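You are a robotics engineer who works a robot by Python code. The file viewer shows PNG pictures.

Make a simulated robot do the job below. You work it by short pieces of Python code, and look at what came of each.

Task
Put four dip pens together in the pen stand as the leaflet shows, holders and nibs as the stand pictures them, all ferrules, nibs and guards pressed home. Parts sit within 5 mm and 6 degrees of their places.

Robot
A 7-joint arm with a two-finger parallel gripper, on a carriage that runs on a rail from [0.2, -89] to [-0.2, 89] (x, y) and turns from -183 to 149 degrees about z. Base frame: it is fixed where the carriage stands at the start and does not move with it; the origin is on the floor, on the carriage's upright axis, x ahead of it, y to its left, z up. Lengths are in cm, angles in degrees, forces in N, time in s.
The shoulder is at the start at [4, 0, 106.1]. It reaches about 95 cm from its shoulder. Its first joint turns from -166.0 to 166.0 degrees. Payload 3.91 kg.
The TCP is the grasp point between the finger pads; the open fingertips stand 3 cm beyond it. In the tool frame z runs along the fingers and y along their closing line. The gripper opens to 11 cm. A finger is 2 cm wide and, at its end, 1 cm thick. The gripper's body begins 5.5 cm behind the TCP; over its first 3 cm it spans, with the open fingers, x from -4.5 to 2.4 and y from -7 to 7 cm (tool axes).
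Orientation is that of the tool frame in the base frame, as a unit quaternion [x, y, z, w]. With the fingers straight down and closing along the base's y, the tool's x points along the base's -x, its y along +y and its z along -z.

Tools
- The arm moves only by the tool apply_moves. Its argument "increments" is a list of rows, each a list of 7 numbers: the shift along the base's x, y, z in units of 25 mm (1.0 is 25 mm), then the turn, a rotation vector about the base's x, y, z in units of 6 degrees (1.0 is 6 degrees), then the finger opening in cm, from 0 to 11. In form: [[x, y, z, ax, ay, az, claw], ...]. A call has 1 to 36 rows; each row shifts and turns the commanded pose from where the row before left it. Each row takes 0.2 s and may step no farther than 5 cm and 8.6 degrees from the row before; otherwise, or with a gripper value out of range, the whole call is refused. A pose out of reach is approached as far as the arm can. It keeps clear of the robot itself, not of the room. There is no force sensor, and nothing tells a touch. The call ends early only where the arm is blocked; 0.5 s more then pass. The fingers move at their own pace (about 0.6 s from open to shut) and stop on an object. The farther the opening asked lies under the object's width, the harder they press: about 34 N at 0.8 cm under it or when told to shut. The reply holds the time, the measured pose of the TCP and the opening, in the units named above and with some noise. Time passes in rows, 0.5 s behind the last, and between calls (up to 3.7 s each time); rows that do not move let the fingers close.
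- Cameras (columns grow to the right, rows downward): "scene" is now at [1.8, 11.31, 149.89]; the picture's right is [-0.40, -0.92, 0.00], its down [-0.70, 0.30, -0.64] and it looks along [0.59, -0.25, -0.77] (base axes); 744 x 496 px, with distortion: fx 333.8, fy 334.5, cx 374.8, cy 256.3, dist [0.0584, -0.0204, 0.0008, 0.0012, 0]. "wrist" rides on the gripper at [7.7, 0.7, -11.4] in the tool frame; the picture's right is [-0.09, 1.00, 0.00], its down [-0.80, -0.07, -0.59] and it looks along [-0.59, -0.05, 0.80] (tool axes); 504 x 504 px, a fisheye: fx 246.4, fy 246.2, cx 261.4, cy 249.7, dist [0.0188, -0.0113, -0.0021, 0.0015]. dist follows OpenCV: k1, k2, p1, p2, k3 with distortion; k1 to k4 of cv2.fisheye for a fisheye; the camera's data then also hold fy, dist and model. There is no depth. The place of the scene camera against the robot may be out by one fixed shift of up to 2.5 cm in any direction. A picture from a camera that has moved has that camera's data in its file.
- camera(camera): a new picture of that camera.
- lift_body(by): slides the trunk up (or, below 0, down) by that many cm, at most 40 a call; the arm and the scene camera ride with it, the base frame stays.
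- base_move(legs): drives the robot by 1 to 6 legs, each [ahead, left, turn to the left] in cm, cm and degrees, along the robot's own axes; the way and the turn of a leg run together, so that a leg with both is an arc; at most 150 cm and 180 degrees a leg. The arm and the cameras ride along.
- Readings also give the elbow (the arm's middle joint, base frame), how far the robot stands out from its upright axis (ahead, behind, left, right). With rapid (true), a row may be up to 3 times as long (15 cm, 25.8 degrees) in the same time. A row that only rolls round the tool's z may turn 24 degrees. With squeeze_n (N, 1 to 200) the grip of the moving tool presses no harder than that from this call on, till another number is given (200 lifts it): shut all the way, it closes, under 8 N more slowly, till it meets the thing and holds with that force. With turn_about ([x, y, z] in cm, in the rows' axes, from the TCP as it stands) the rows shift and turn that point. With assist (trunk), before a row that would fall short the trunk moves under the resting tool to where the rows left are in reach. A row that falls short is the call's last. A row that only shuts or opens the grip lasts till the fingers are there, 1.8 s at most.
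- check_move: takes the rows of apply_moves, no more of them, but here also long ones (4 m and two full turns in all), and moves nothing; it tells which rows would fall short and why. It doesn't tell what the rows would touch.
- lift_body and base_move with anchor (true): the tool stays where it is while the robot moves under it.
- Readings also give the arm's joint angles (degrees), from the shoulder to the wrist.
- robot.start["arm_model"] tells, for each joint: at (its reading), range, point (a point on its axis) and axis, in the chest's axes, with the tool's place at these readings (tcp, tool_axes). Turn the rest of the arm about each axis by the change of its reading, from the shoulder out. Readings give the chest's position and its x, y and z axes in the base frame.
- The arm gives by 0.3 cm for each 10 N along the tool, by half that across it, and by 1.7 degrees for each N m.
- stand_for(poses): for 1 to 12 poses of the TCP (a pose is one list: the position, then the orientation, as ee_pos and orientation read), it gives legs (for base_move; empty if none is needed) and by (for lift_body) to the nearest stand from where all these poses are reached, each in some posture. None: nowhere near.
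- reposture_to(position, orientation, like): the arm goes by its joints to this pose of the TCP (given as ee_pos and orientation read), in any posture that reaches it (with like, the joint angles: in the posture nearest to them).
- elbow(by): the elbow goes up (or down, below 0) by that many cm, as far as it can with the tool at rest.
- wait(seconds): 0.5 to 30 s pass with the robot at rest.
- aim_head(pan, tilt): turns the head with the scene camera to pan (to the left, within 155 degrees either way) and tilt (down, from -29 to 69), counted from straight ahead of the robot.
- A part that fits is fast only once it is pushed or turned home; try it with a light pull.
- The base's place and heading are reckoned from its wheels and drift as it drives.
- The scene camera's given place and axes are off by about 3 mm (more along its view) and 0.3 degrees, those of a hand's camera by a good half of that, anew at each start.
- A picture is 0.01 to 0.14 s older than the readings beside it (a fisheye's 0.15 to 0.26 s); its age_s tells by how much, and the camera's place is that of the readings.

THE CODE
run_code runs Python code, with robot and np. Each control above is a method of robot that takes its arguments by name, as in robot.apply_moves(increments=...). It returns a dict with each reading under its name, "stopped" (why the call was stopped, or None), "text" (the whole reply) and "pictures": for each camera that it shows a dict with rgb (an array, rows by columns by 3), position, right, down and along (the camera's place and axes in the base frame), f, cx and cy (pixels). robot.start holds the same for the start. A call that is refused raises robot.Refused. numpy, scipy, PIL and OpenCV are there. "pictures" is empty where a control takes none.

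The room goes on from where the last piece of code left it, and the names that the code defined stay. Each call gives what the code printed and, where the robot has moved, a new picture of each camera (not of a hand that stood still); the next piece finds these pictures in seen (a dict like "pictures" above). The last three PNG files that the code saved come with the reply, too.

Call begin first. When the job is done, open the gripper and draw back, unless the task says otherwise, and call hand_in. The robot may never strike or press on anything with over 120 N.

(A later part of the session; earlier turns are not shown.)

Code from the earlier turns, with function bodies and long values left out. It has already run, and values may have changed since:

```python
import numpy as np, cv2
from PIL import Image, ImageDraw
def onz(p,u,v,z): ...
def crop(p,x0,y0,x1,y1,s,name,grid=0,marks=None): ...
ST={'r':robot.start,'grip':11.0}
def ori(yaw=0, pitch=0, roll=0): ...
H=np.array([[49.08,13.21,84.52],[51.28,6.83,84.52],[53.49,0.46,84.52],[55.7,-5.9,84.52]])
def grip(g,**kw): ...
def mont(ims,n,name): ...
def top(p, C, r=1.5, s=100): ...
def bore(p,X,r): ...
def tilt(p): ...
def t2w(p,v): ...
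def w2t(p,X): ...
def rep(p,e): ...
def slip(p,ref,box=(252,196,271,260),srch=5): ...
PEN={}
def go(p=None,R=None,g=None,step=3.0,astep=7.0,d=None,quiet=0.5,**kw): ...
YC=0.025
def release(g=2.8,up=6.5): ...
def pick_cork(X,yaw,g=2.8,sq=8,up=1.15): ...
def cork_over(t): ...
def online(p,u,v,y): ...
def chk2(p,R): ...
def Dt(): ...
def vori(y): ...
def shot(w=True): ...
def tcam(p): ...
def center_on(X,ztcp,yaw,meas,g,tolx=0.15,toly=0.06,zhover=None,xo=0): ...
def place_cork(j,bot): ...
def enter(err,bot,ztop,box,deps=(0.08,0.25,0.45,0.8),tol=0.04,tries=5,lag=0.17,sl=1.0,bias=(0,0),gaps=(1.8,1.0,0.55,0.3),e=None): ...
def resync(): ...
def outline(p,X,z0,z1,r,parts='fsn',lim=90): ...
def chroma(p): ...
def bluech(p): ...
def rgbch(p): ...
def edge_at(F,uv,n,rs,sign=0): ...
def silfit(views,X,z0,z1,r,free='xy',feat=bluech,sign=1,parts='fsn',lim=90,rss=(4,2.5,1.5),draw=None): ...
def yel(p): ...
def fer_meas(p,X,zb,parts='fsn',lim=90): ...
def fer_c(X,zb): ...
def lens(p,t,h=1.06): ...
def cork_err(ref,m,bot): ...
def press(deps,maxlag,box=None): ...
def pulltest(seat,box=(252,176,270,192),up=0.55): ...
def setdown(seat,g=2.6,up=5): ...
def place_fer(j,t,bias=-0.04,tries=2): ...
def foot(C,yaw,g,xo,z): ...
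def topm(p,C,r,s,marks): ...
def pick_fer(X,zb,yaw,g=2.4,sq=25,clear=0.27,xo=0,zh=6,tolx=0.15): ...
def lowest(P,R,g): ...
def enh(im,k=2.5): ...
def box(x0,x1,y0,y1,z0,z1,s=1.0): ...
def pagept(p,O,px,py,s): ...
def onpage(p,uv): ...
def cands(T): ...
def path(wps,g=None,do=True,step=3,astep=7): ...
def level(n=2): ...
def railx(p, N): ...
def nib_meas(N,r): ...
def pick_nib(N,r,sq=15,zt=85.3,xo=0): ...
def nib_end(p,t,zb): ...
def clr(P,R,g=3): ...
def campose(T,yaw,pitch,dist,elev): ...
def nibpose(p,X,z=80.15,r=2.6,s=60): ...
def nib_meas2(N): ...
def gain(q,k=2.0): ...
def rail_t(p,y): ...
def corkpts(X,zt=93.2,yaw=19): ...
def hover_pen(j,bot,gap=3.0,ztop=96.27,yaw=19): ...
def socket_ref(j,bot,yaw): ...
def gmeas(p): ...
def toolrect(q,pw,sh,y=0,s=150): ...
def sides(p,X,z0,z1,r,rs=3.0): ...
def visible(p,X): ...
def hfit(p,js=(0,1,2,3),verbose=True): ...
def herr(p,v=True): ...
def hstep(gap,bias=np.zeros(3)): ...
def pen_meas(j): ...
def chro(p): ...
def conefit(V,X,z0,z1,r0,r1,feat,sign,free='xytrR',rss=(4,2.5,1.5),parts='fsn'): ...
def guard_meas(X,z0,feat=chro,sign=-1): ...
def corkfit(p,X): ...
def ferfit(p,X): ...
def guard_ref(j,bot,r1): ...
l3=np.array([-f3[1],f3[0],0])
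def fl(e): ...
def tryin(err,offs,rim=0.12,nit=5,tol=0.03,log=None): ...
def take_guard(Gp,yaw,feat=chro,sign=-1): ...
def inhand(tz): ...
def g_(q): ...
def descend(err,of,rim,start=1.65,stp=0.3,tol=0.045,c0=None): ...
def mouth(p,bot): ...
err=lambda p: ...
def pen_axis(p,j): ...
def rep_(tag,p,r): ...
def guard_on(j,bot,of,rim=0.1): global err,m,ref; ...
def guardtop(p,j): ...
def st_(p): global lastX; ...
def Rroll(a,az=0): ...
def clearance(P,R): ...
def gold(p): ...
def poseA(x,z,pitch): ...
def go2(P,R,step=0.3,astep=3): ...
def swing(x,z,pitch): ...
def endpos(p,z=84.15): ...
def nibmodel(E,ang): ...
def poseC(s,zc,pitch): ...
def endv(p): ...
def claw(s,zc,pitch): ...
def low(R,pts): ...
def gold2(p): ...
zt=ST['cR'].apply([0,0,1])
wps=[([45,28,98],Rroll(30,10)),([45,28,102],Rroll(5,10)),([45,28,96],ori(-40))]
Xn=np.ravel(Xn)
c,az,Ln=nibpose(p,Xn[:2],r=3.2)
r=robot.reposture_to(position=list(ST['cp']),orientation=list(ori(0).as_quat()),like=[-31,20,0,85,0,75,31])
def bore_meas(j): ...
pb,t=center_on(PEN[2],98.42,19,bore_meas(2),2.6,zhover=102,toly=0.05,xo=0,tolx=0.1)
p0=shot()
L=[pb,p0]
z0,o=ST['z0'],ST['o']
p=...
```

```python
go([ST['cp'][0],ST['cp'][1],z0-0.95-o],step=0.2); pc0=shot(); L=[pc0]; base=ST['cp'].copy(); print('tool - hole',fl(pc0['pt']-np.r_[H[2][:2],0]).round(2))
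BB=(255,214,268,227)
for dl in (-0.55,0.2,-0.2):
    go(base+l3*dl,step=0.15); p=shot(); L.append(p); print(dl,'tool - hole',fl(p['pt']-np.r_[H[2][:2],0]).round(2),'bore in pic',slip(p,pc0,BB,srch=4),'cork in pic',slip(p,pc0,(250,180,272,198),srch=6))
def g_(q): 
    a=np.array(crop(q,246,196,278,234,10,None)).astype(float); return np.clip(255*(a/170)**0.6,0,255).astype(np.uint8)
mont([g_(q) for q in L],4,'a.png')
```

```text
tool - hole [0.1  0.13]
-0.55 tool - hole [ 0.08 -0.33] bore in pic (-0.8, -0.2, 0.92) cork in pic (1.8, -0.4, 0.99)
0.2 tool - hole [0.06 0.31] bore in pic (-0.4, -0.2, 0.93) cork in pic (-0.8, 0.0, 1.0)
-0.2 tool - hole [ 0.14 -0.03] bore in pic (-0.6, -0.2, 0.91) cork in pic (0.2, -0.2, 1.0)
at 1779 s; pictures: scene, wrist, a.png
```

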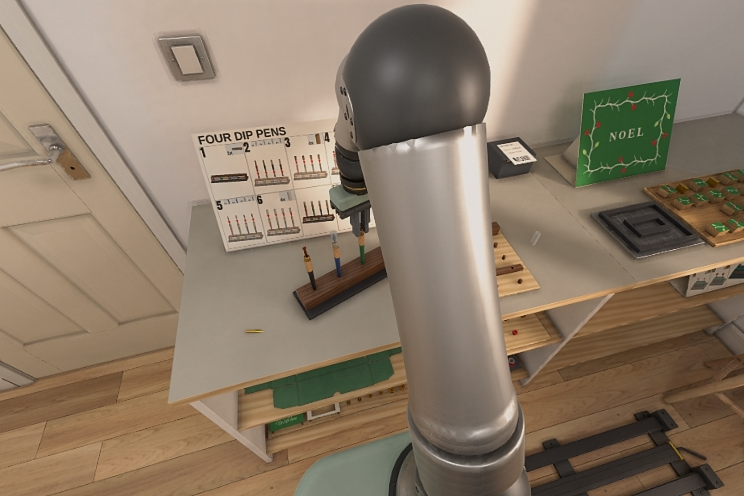

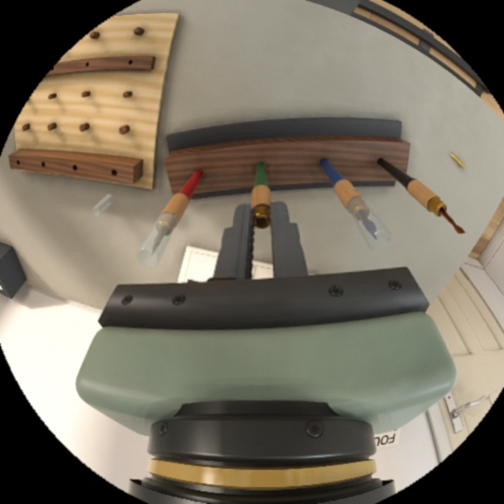

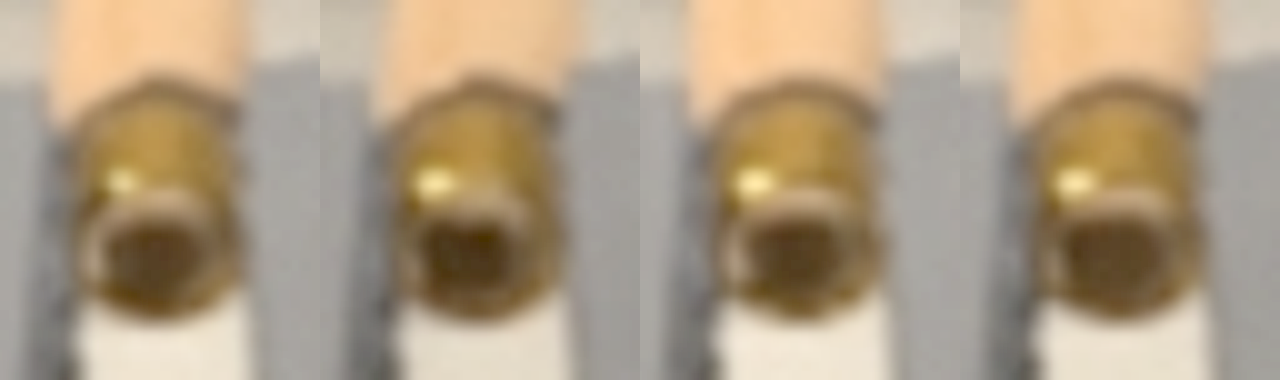

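```python
import inspect
pA=shot()
print(pA['pt'],ST['cp'],ST['z0'],ST['o'],ST['r']['gripper_width'])
from PIL import Image
im=Image.fromarray(pA['rgb'][130:290,182:342]).resize((960,960),Image.BICUBIC); im.save('a.png')
```

```text
[53.63569258  0.47953799 98.54585029] [53.67910827  0.31824068 98.34744754] 99.37543823074333 0.07799068750549054 1.07
at 1779 s; pictures: scene, wrist, a.png
```

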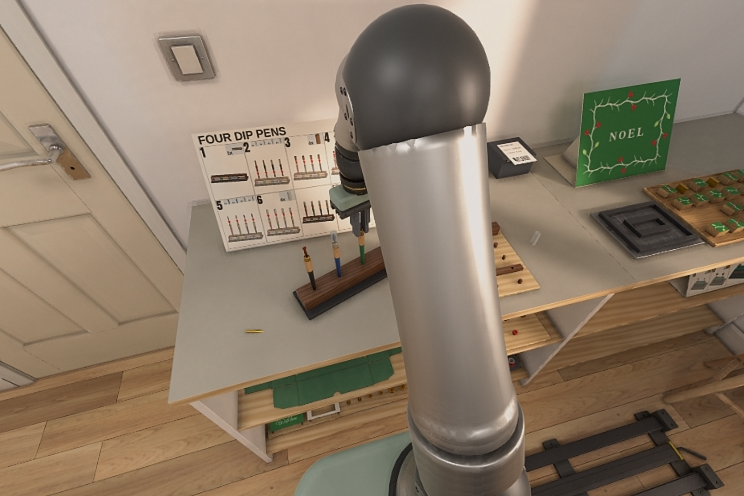

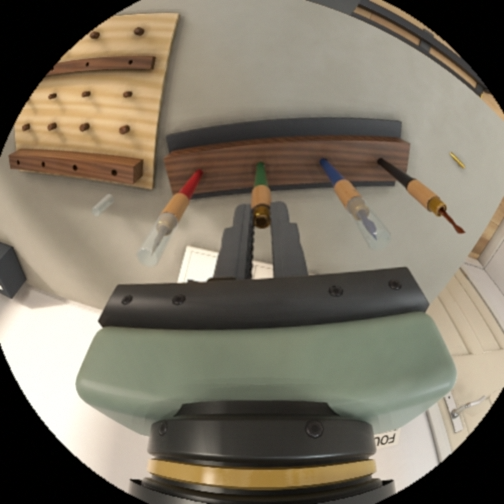

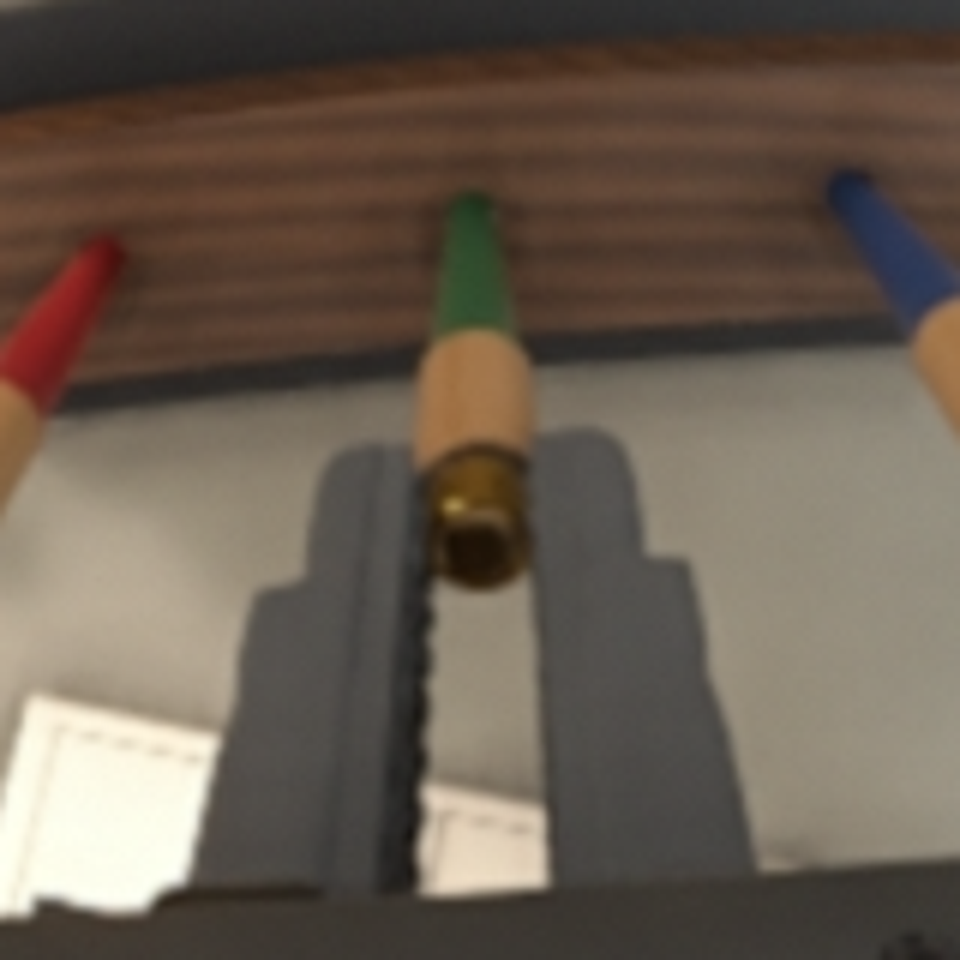

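```python
grip(0,squeeze_n=20)
p=shot(); print(p['pt'],ST['r']['gripper_width'])
PP=press((1.0,1.15,1.3,1.45,1.6,1.75,1.9),0.75)
ims=[Image.fromarray(q['rgb'][150:240,222:302]).resize((320,360),Image.BICUBIC) for q in [pA]+PP]
mont(ims,4,'a.png')
for q in PP: print(slip(q,pA,(252,176,270,200),srch=6), slip(q,pA,(254,208,270,228),srch=6))
```

```text
[53.48837569  0.46641073 98.46524529] 1.07
dep 1.00 real 0.97 lag 0.03 xy [-0.18  0.08] [-0.07  0.19] w 1.07
dep 1.15 real 0.95 lag 0.20 xy [-0.12  0.16] [0.04 0.26] w 1.07
dep 1.30 real 1.13 lag 0.17 xy [-0.    0.11] [0.12 0.02] w 1.07
dep 1.45 real 1.08 lag 0.37 xy [0.06 0.15] [-0.03 -0.29] w 1.06
dep 1.60 real 1.14 lag 0.46 xy [-0.01  0.16] [0.24 0.1 ] w 1.06
dep 1.75 real 1.17 lag 0.58 xy [-0.    0.17] [0.29 0.11] w 1.06
dep 1.90 real 1.19 lag 0.71 xy [-0.01  0.07] [0.35 0.16] w 1.06
(0.6, 0.0, 1.0) (0.0, 0.0, 0.98)
(0.4, -0.2, 1.0) (0.0, 0.0, 0.99)
(0.6, -0.2, 1.0) (0.0, 0.0, 0.99)
(0.6, -0.2, 1.0) (0.2, 0.2, 0.95)
(0.8, 0.0, 1.0) (-0.2, 1.0, 0.94)
(0.8, 0.0, 1.0) (-0.2, 1.2, 0.96)
(0.6, 0.4, 1.0) (0.2, 1.6, 0.91)
at 1790 s; pictures: scene, wrist, a.png
```

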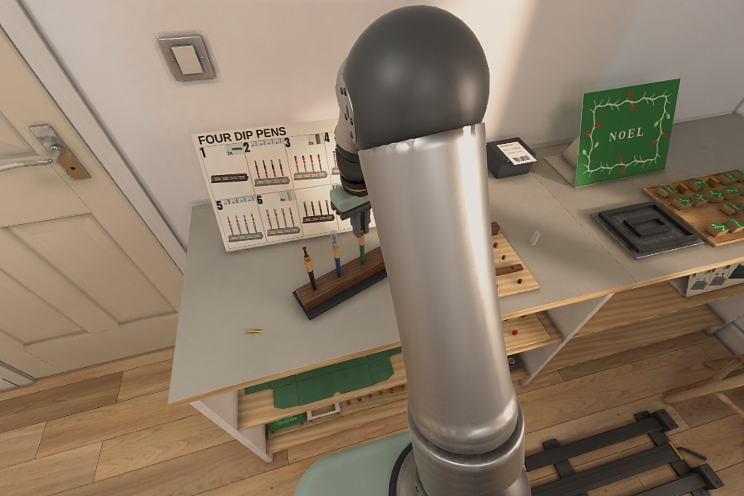

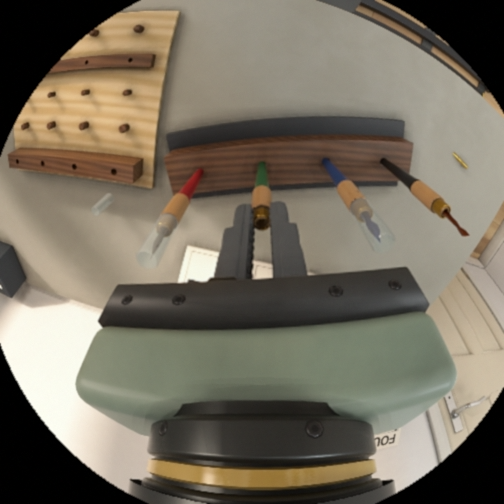

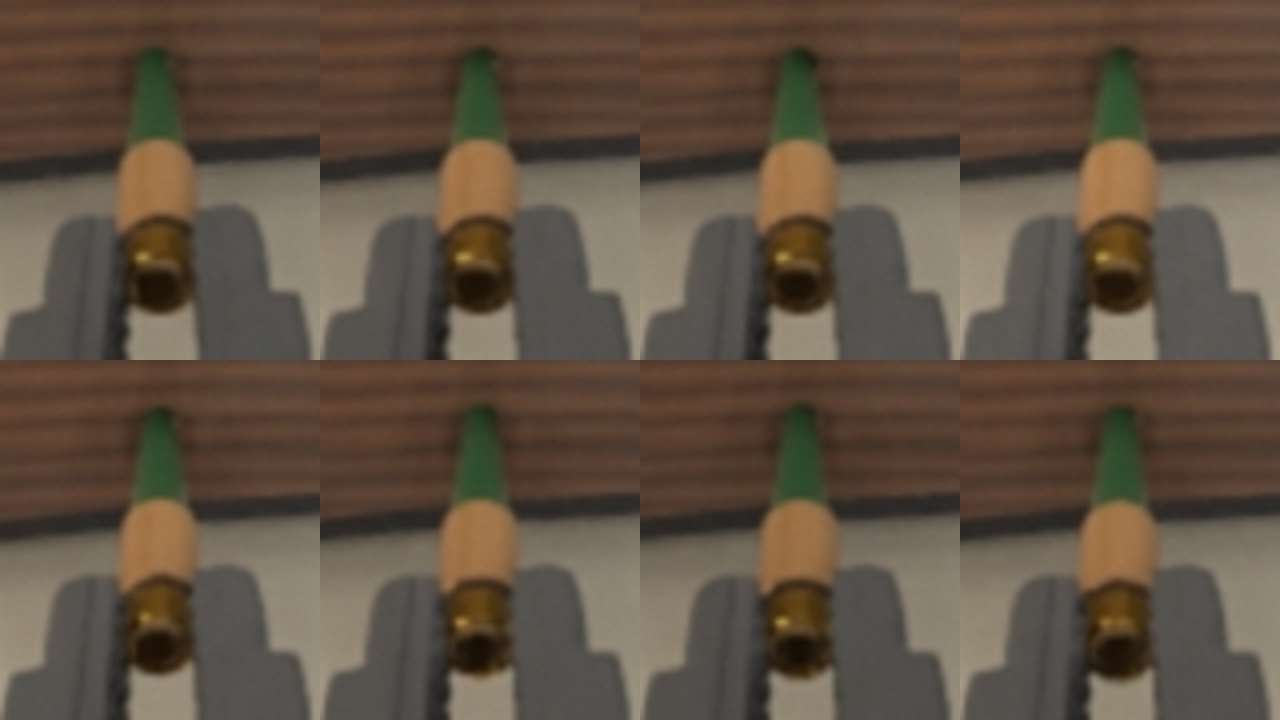

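```python
def avg(n=4):
    P=[shot(i==0) for i in range(n)]; q=dict(P[-1]); q['rgb']=np.mean([a['rgb'].astype(float) for a in P],0).round().astype(np.uint8); q['pt']=np.mean([a['pt'] for a in P],0); return q
pB=avg(3)
def z(q,box=(246,196,278,236),s=12,gam=0.7):
    a=q['rgb'][box[1]:box[3],box[0]:box[2]].astype(float)/255
    a=(a**gam*255).astype(np.uint8)
    return Image.fromarray(a).resize(((box[2]-box[0])*s,(box[3]-box[1])*s),Image.BICUBIC)
mont([z(q) for q in [pA,PP[2],PP[3],PP[4],PP[6],pB]],3,'a.png'); print(pB['pt'])
```

```text
[53.66791632  0.39173537 98.18245798]
at 1790 s; pictures: scene, wrist, a.png
```

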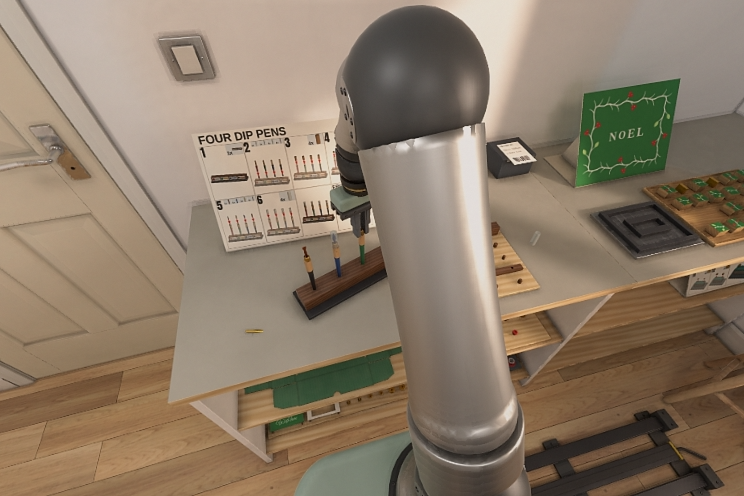

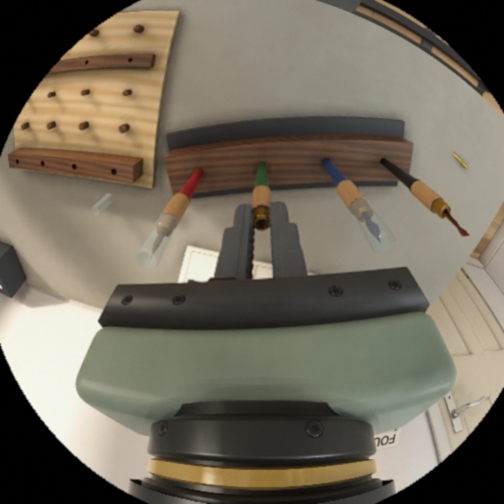

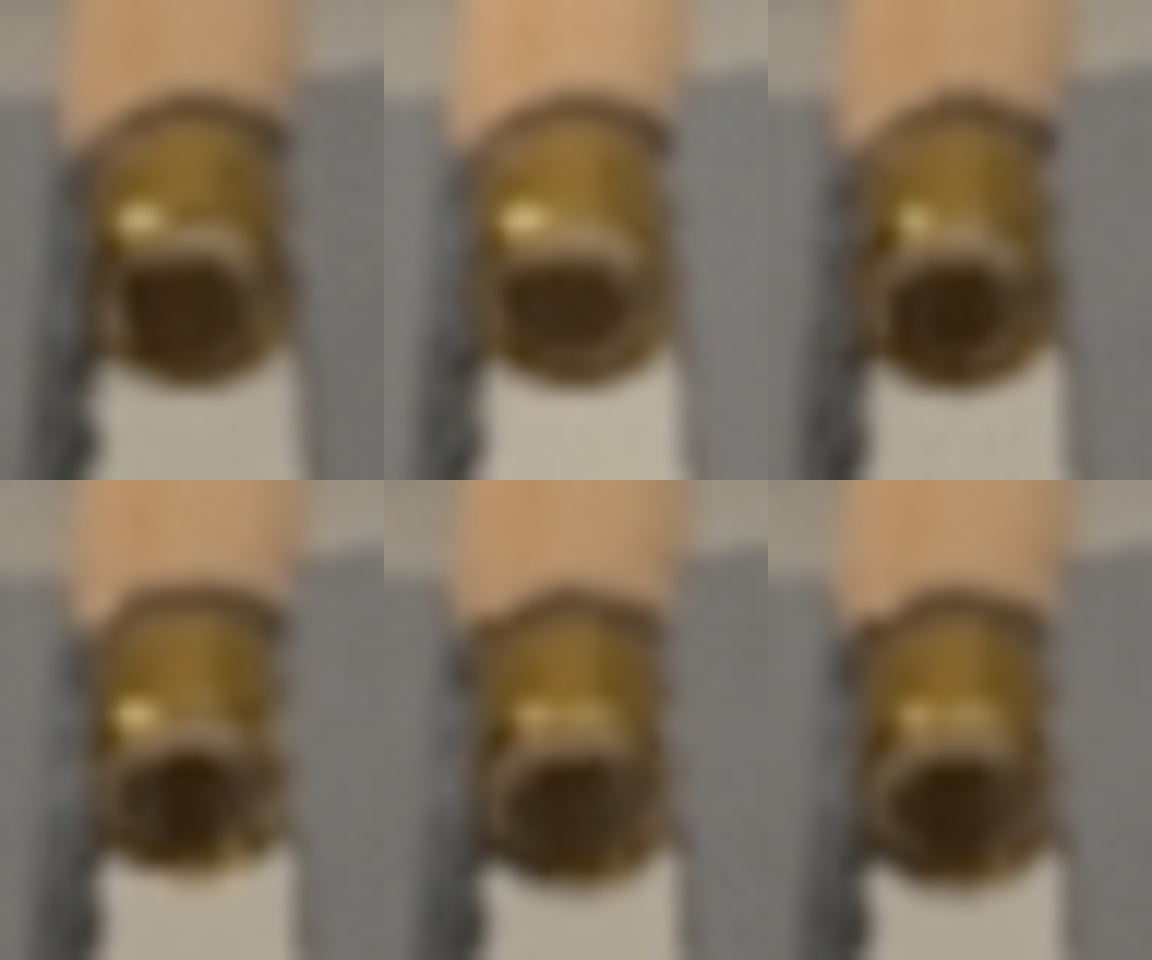

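```python
from scipy.spatial.transform import Rotation as Rot
z0,o=ST['z0'],ST['o']; x0,y0=ST['cp'][:2]; R0=ST['cR']
seat=1.17
go([x0,y0,z0-seat-o-0.05],step=0.4,quiet=2.5); a=avg(2); print('a',a['pt'])
go([x0,y0,z0-seat-o+0.9],step=0.2); b=avg(2); print('b',b['pt'],slip(b,a,(252,176,270,200),srch=8),slip(b,a,(254,208,270,228),srch=6))
L=[a,b]
zc=ST['cp'][2]
for dx,dy,yw in [(0.2,0,12),(0,0.2,-12),(-0.2,0,12),(0,-0.2,-12),(0,0,0)]:
    go([x0+dx,y0+dy,zc],Rot.from_euler('z',yw,degrees=True)*R0,step=0.2,astep=6)
    q=avg(2); L.append(q); print(dx,dy,yw,slip(q,a,(254,180,268,200),srch=8),slip(q,a,(254,208,270,228),srch=6))
mont([z(q,(240,156,284,236),7,0.8) for q in L],4,'a.png')
```

```text
a [53.58610857  0.42861552 98.19576306]
b [53.64056895  0.41027554 99.19402424] (0.0, -0.2, 0.99) (0.0, 0.0, 0.99)
0.2 0 12 (0.6, -0.4, 0.99) (0.0, 0.2, 0.95)
0 0.2 -12 (-0.2, -0.2, 1.0) (0.2, -0.2, 0.95)
-0.2 0 12 (0.4, 0.0, 0.99) (-0.2, 0.2, 0.95)
0 -0.2 -12 (0.4, 0.2, 1.0) (0.0, 0.0, 0.96)
0 0 0 (0.4, 0.0, 1.0) (0.0, 0.0, 0.99)
at 1801 s; pictures: scene, wrist, a.png
```

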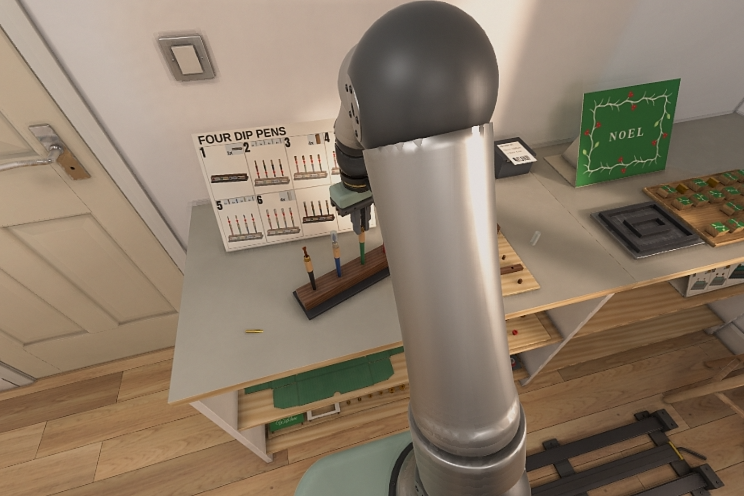

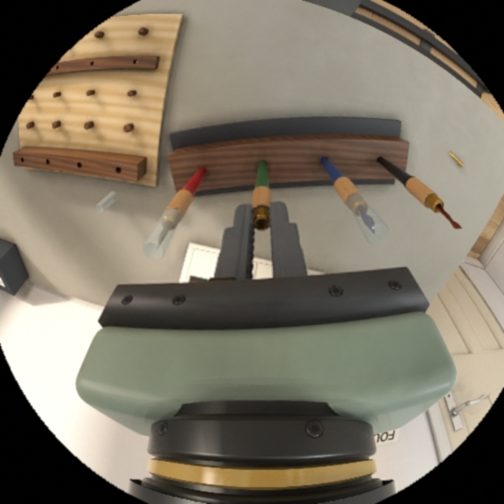

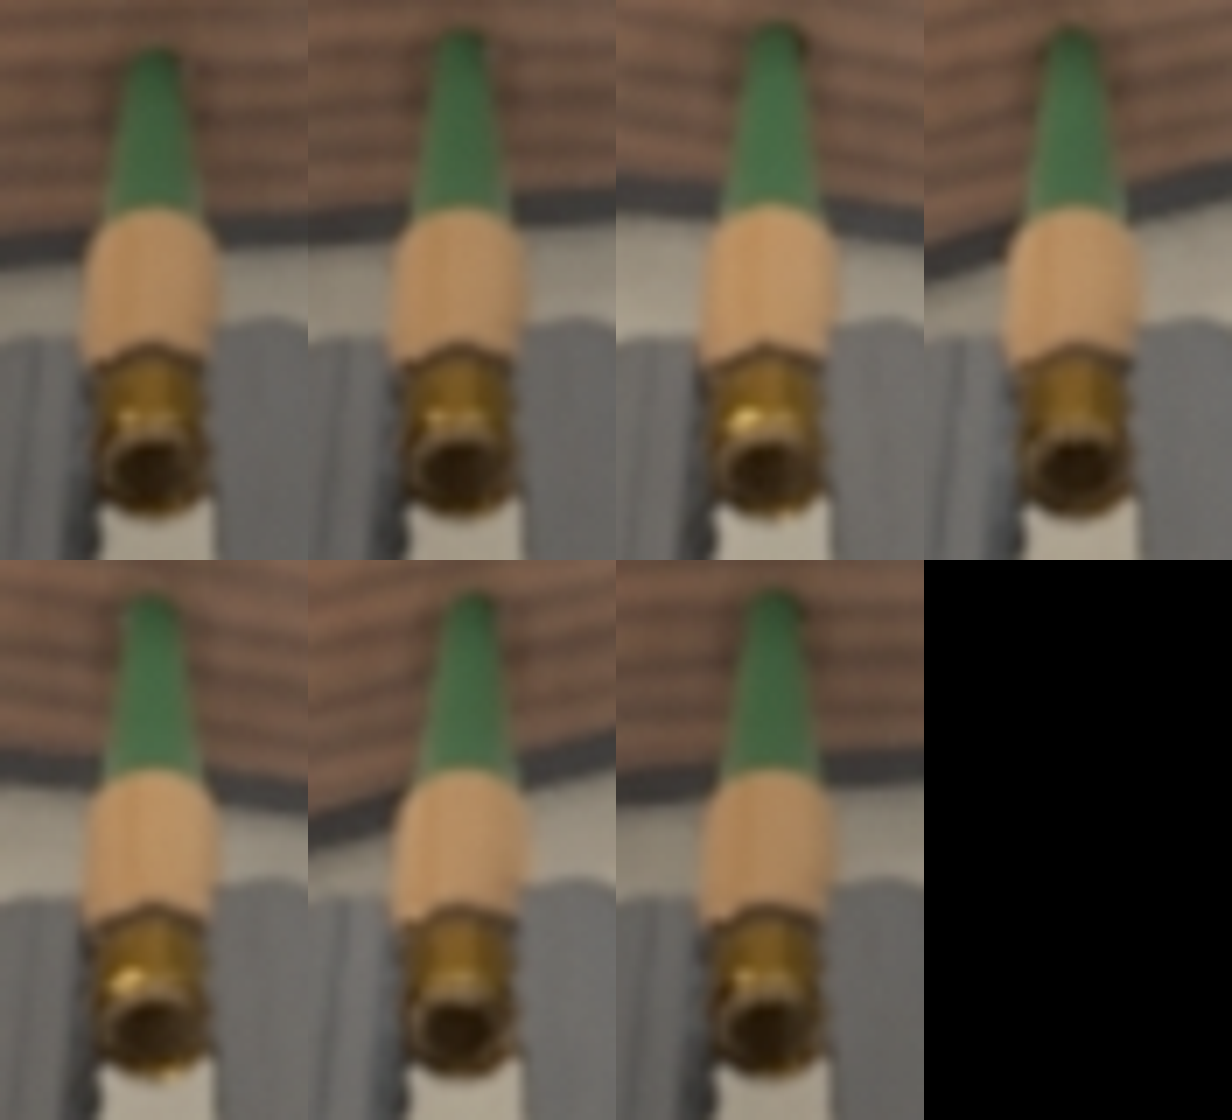

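```python
P=press((0.6,0.95,1.15,1.35,1.55),0.35)
p=release(3.0,8.0)
print(p['pt'],ST['r']['joint angles'])
```

```text
dep 0.60 real 0.54 lag 0.06 xy [-0.02  0.1 ] [ 0.08 -0.  ] w 1.06
dep 0.95 real 0.86 lag 0.09 xy [-0.25  0.04] [ 0.16 -0.1 ] w 1.06
dep 1.15 real 1.07 lag 0.08 xy [-0.15  0.19] [ 0.06 -0.04] w 1.06
dep 1.35 real 1.18 lag 0.17 xy [-0.12  0.01] [ 0.08 -0.12] w 1.06
dep 1.55 real 1.19 lag 0.36 xy [-0.09  0.02] [ 0.15 -0.12] w 1.06
[ 53.54234605   0.26690615 106.17979263] [-8.3, 19.7, -9.8, 99.5, 3.6, 61.0, -21.7]
at 1809 s; pictures: scene, wrist
```

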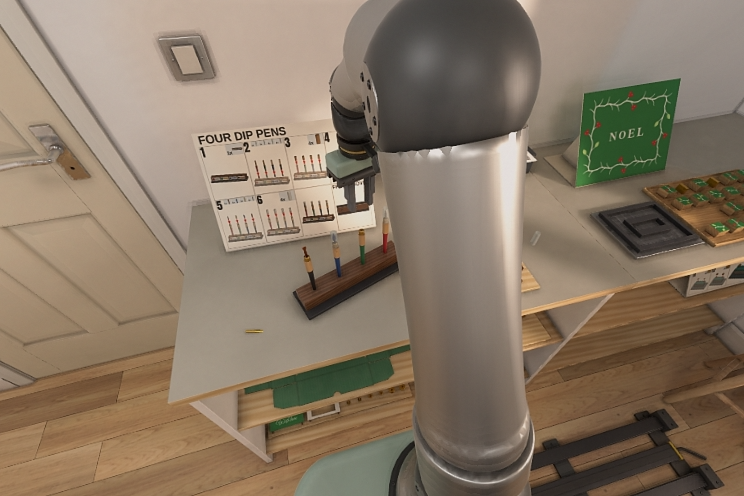

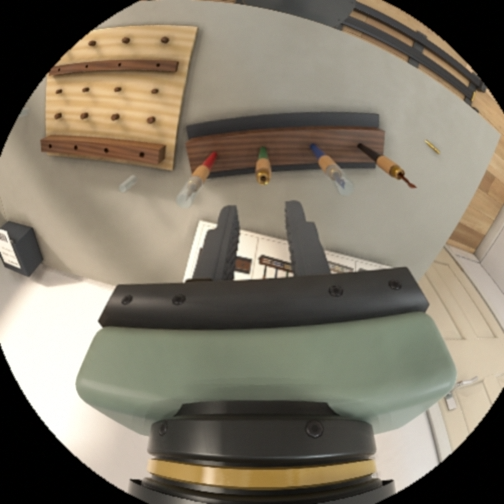

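```python
wps=[([53.5,0.4,110],ori(19)),([46,22,110],ori(-40)),([44.19,28.18,108],ori(-104)),([44.19,28.18,92],ori(-104))]
for P_,R_ in wps: print(clearance(P_,R_).round(1))
ok=path(wps,g=2.0)
p=shot(); print(p['pt'],tilt(p),ST['r']['joint angles'])
c=np.array([44.19,28.18,80.15]); print(nibpose(p,c[:2]))
Image.fromarray(top(p,[44.19,28.18,80.15],3,120).astype(np.uint8)).save('a.png')
```

```text
[44.19301726 28.17502132 80.15      ] (y)
[ 6.5 27.   6.7 22.4]
[12.8 27.   9.9 22.7]
[15.2 25.  14.2 22.7]
[15.2  9.   7.9 10.9]
every row is in reach
[44.25386764 28.52365507 91.88731921] [-0.16 -0.04] [-47.4, 31.9, -15.3, 107.6, 12.1, 42.3, 129.0]
(array([44.00374228, 28.11559509, 80.15      ]), np.float64(78.64009462427919), np.float64(3.5856524560919056))
at 1817 s; pictures: scene, wrist, a.png
```

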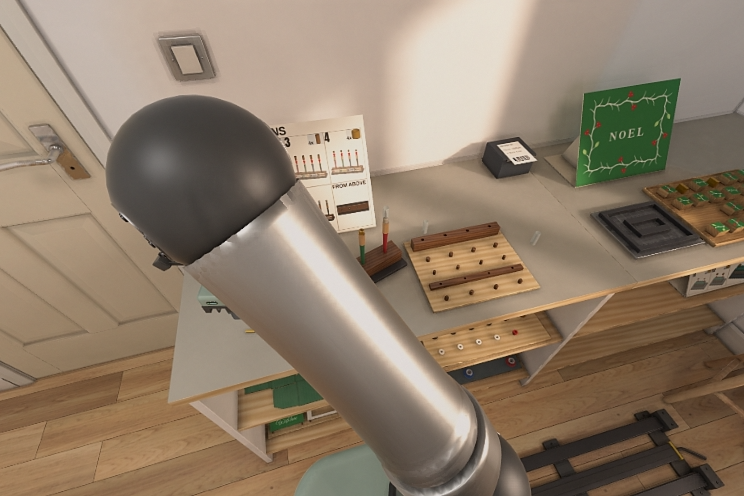

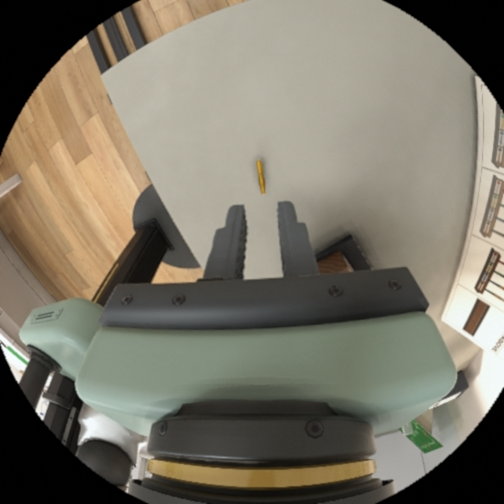

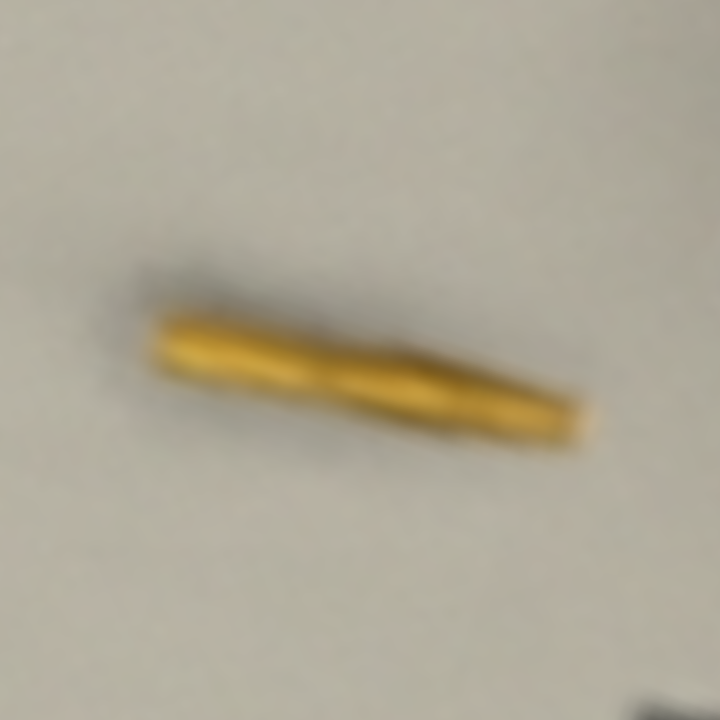

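```python
c,a_,L_=nibpose(p,c[:2]); azn=a_-180
go([c[0],c[1],86.5],vori(azn),g=2.0); p=level(); c,a_,L_=nibpose(p,c[:2]); print(c,a_,L_); azn=a_-180
p,t=center_on(c,83.6,azn,gmeas,2.0,zhover=85.5,xo=-0.45)
print(azn,ST['r']['joint angles'])
mont([z(p,(222,160,302,260),8,0.9),Image.fromarray(top(p,c,3,110).astype(np.uint8))],2,'a.png')
```

```text
tilt [0.37 0.2 ]
[44.02824789 28.16229823 80.15      ] 78.47763362322418 3.572303209607072
   nib [44.07 28.15 80.15] 78.3 3.59
   nib [43.95 28.09 80.15] 78.6 3.59
feature in tool [-0.377 -0.039 -3.88 ] z 84.03 [0.32 0.28]
   nib [44.01 28.02 80.15] 78.7 3.59
feature in tool [-0.443  0.078 -3.45 ] z 83.6 [0.39 0.17]
-101.52236637677582 [-44.3, 39.8, -11.9, 110.5, 15.1, 30.7, 123.5]
Traceback (most recent call last):
  File "code231", line 5, in <module>
    mont([z(p,(222,160,302,260),8,0.9),Image.fromarray(top(p,c,3,110).astype(np.uint8))],2,'a.png')
    ~~~~^^^^^^^^^^^^^^^^^^^^^^^^^^^^^^^^^^^^^^^^^^^^^^^^^^^^^^^^^^^^^^^^^^^^^^^^^^^^^^^^^^^^^^^^^^^
  File "code16", line 38, in mont
    Image.fromarray(np.vstack([np.hstack(ims[i:i+n]) for i in range(0,len(ims),n)])).save(name)
                               ~~~~~~~~~^^^^^^^^^^^^
ValueError: all the input array dimensions except for the concatenation axis must match exactly, but along dimension 0, the array at index 0 has size 800 and the array at index 1 has size 660
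at 1824 s; pictures: scene, wrist
```

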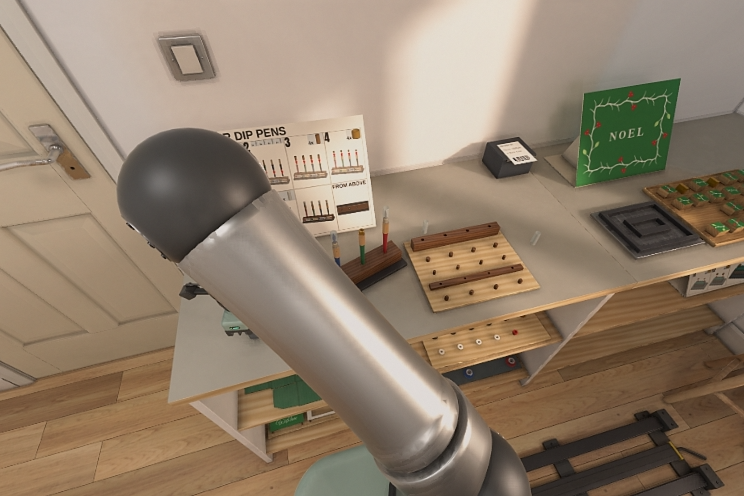

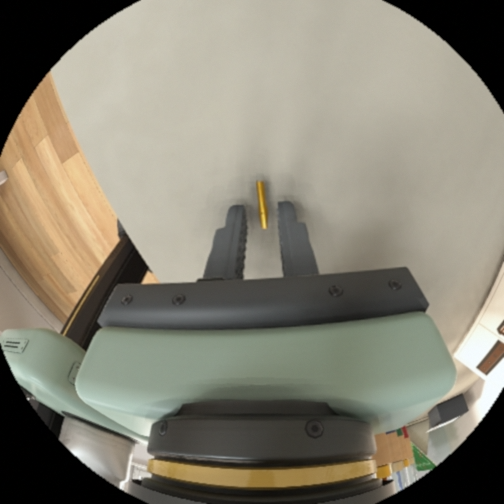

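```python
p=level()
q0=avg(3)
z(q0,(232,170,292,240),14,0.9).save('a.png')
print(q0['pt'],ST['cp'],w2t(q0,gmeas(q0)),YC)
```

```text
tilt [-0.27 -0.24]
   nib [43.94 28.08 80.15] 78.8 3.54
[43.75584837 27.54822655 83.66280088] [43.77897544 27.55930593 83.65202114] [-0.57620932  0.08698666 -3.50957975] 0.025
at 1827 s; pictures: scene, wrist, a.png
```

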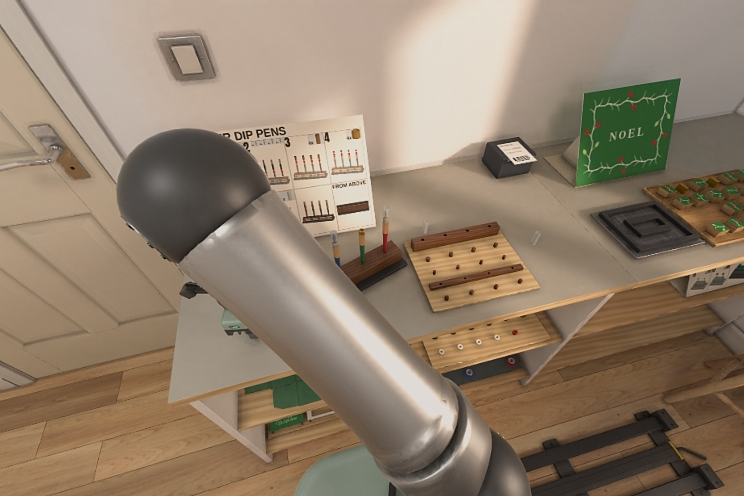

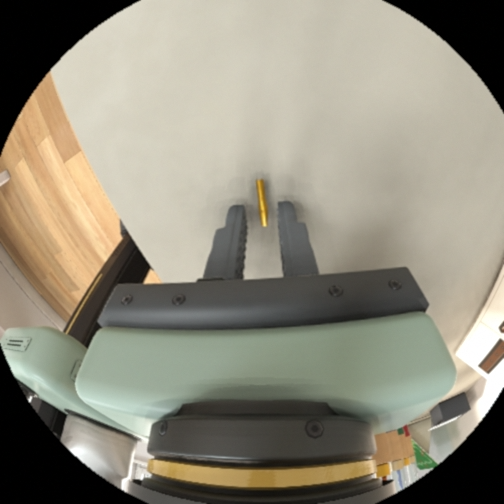

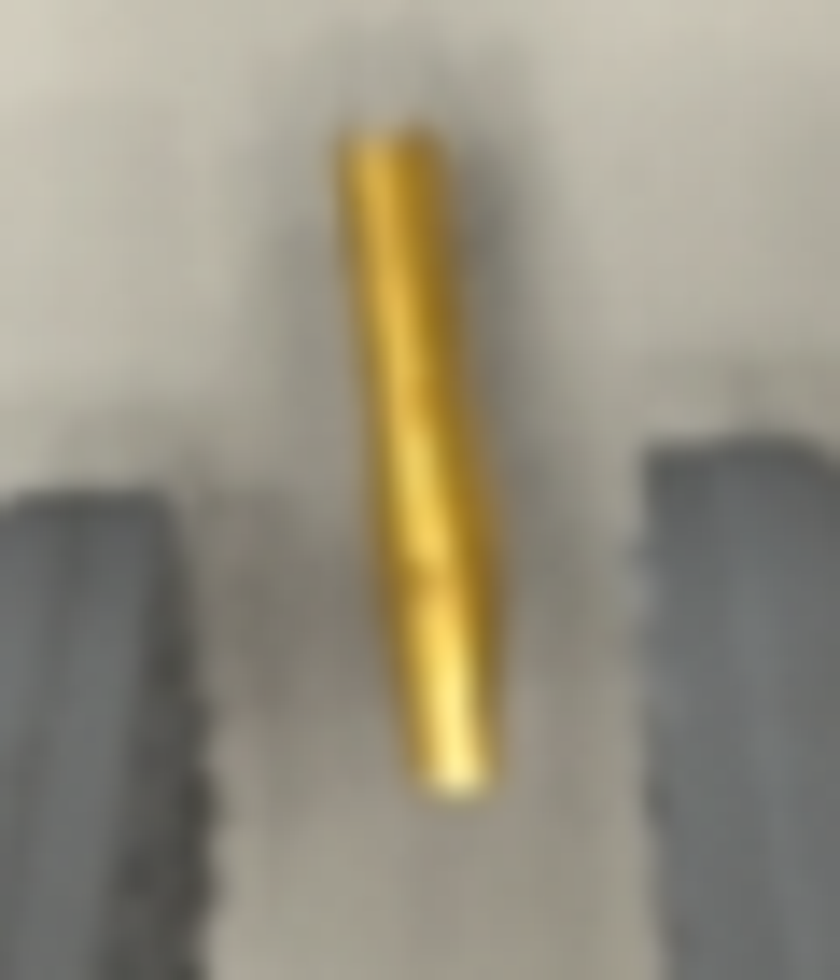

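```python
d=t2w(q0,[-0.1,0.05,0])-q0['pt']
cpx=ST['cp'][:2]+d[:2]; off=q0['pt'][2]-ST['cp'][2]
for zc in (83.38,83.12,82.92):
    go([cpx[0],cpx[1],zc-off],step=0.3,quiet=1.0); q=avg(3); print(zc,'real',q['pt'][2].round(3),'lag',(q['pt'][2]-zc).round(3),tilt(q),w2t(q,gmeas(q)).round(3))
```

```text
nib [44.   28.07 80.15] 78.6 3.57
83.38 real 83.41 lag 0.03 [-0.15 -0.15] [-0.565  0.088 -3.258]
   nib [43.93 28.09 80.15] 78.7 3.5
83.12 real 83.024 lag -0.096 [-0.3 -0.1] [-0.55   0.027 -2.873]
   nib [43.99 28.07 80.15] 78.6 3.54
82.92 real 82.969 lag 0.049 [-0.24 -0.05] [-0.519  0.019 -2.819]
at 1830 s; pictures: scene, wrist
```

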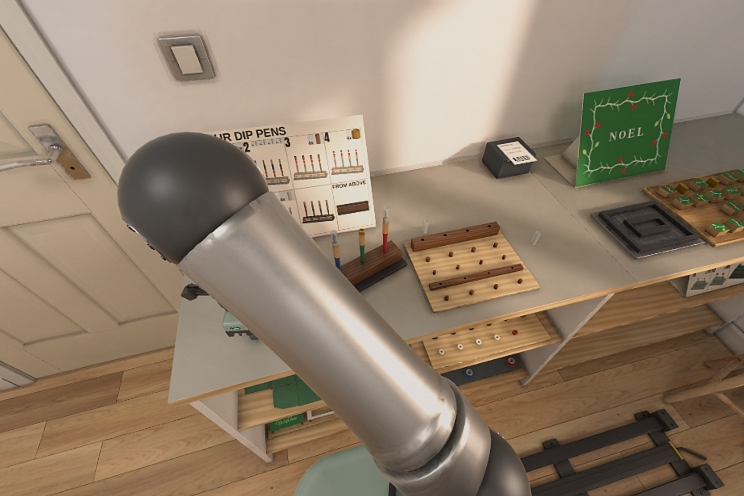

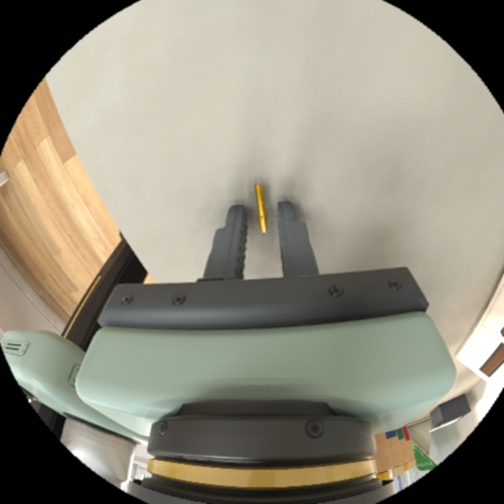

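```python
go([cpx[0],cpx[1],83.2-off],step=0.3); q=avg(4); print(q['pt'][2].round(3),tilt(q),w2t(q,gmeas(q)).round(3))
q1=q
```

```text
nib [43.97 28.11 80.15] 78.6 3.55
83.228 [-0.28 -0.01] [-0.5    0.022 -3.077]
at 1831 s; pictures: scene, wrist
```

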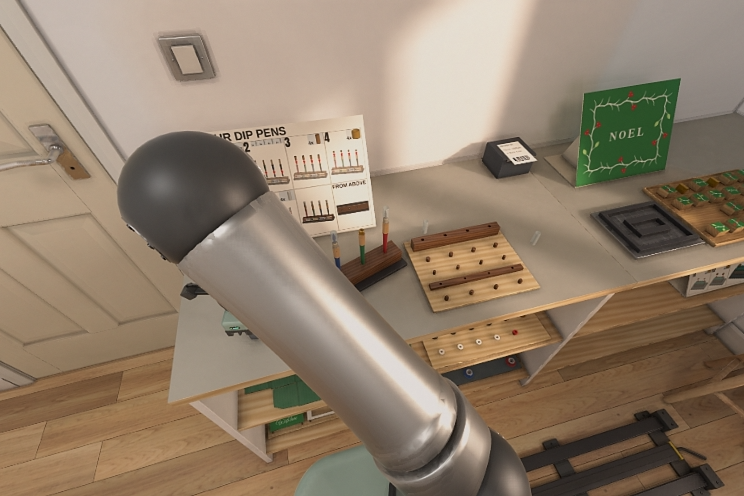

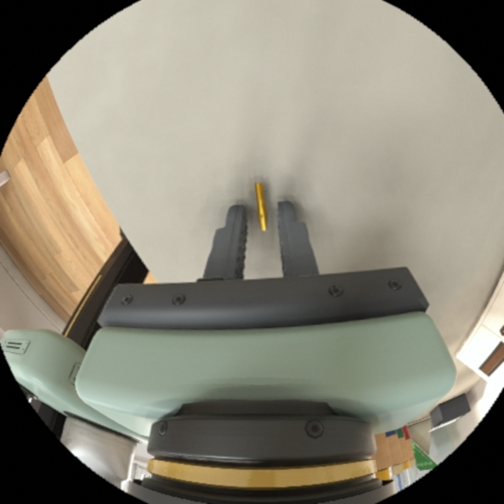

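```python
go(d=[0,0,-0.11]); q=avg(5); print(q['pt'][2].round(3),tilt(q),w2t(q,gmeas(q)).round(3), slip(q,q1,(252,178,272,236),srch=4))
q2=q
```

```text
nib [44.05 28.09 80.15] 78.7 3.56
83.18 [-0.22 -0.06] [-0.473  0.119 -3.029] (1.4, 0.4, 0.98)
at 1832 s; pictures: scene, wrist
```

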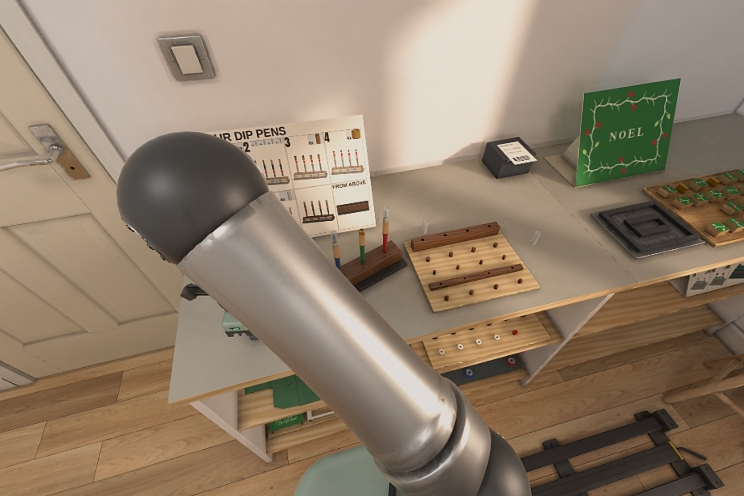

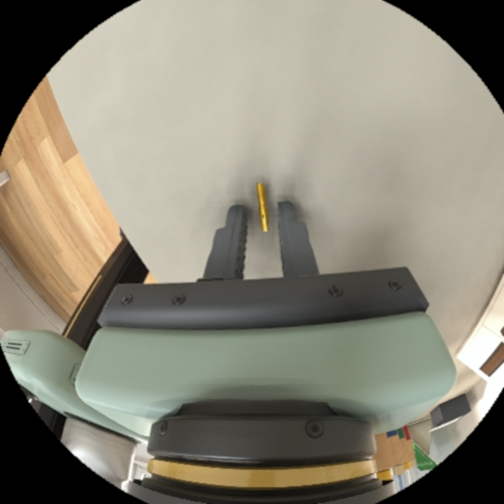

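```python
d=t2w(q2,[0,0.05,0])-q2['pt']
go(d=[d[0],d[1],-0.06]); q=avg(5); print(q['pt'][2].round(3),tilt(q),w2t(q,gmeas(q)).round(3), slip(q,q1,(252,178,272,236),srch=4))
q3=q
```

```text
nib [44.03 28.06 80.15] 78.7 3.54
83.152 [-0.25 -0.09] [-0.507  0.017 -3.001] (0.0, 0.8, 0.99)
at 1833 s; pictures: scene, wrist
```

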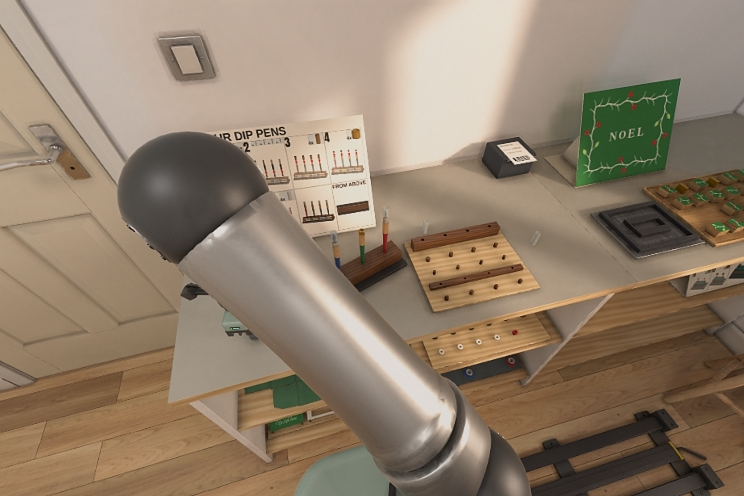

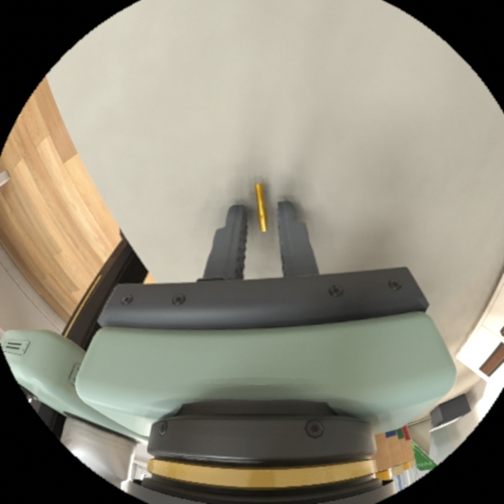

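```python
r=grip(0,squeeze_n=6); print(ST['r']['gripper_width'])
robot.wait(seconds=0.6)
q=avg(3); print(q['pt'],ST['r']['gripper_width'])
z(q,(232,170,292,240),14,0.9).save('a.png')
```

```text
0.0
[43.85023858 27.59555724 83.25783406] 0.0
at 1835 s; pictures: scene, wrist, a.png
```

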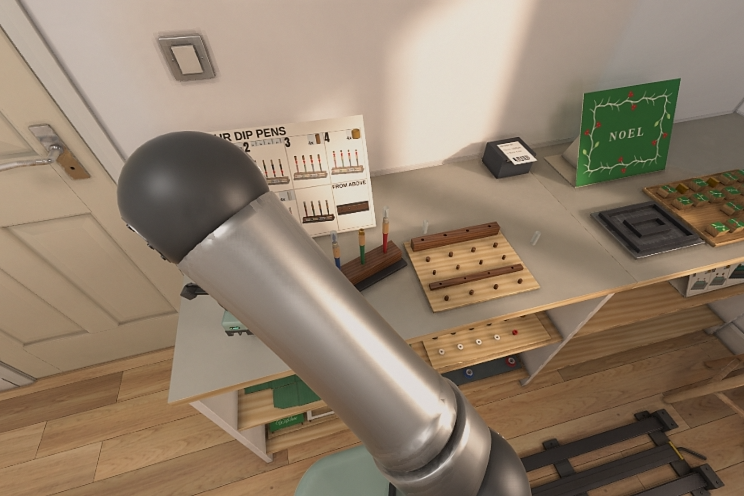

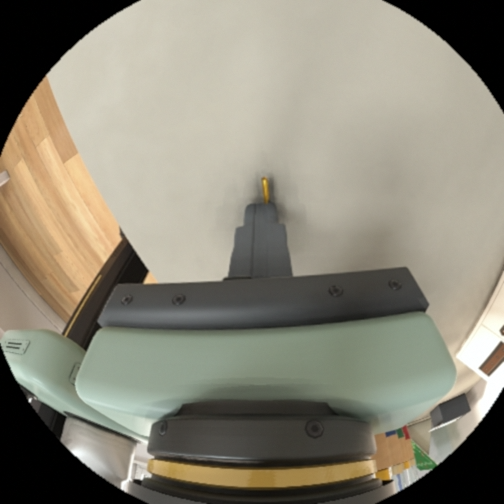

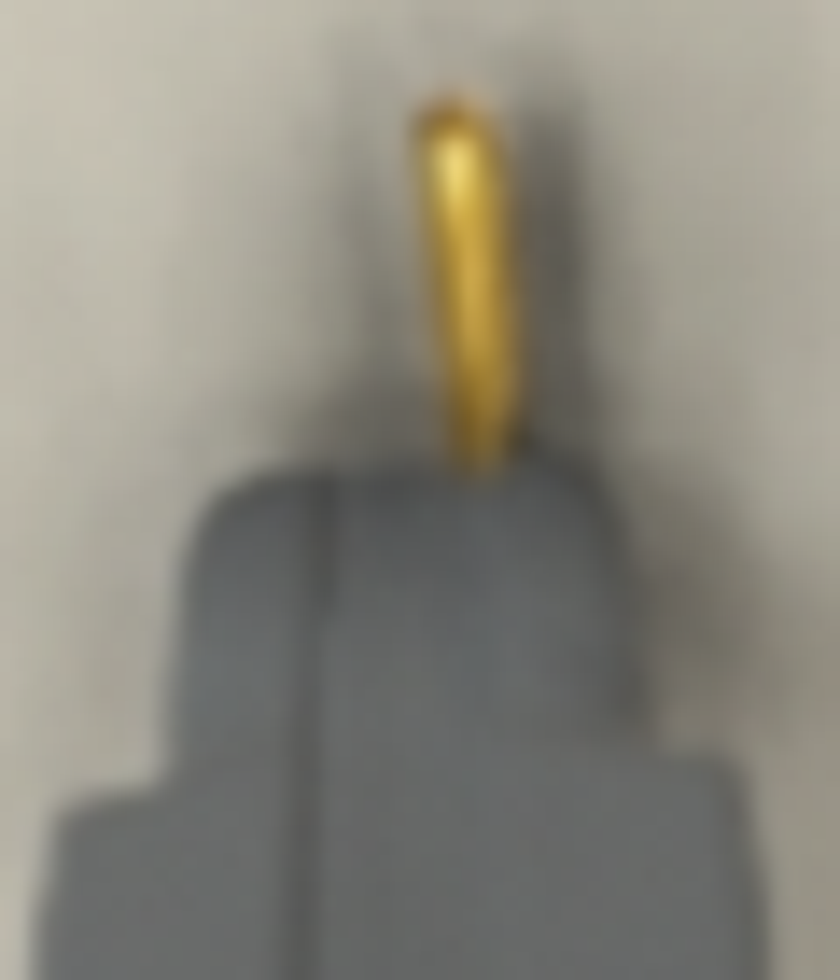

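```python
go(d=[0,0,1.0],step=0.3); qa=avg(2); print(qa['pt'],ST['r']['gripper_width'])
grip(2.0); qb=avg(3)
mont([z(qa,(232,160,292,240),10,0.9),z(qb,(232,160,292,240),10,0.9)],2,'a.png'); print(w2t(qb,gmeas(qb)))
```

```text
[43.89933783 27.63786985 84.10954219] 0.0
   nib [45.72 28.65 80.15] 78.1 1.88
[-1.37657034  1.57965223 -3.944517  ]
at 1838 s; pictures: scene, wrist, a.png
```

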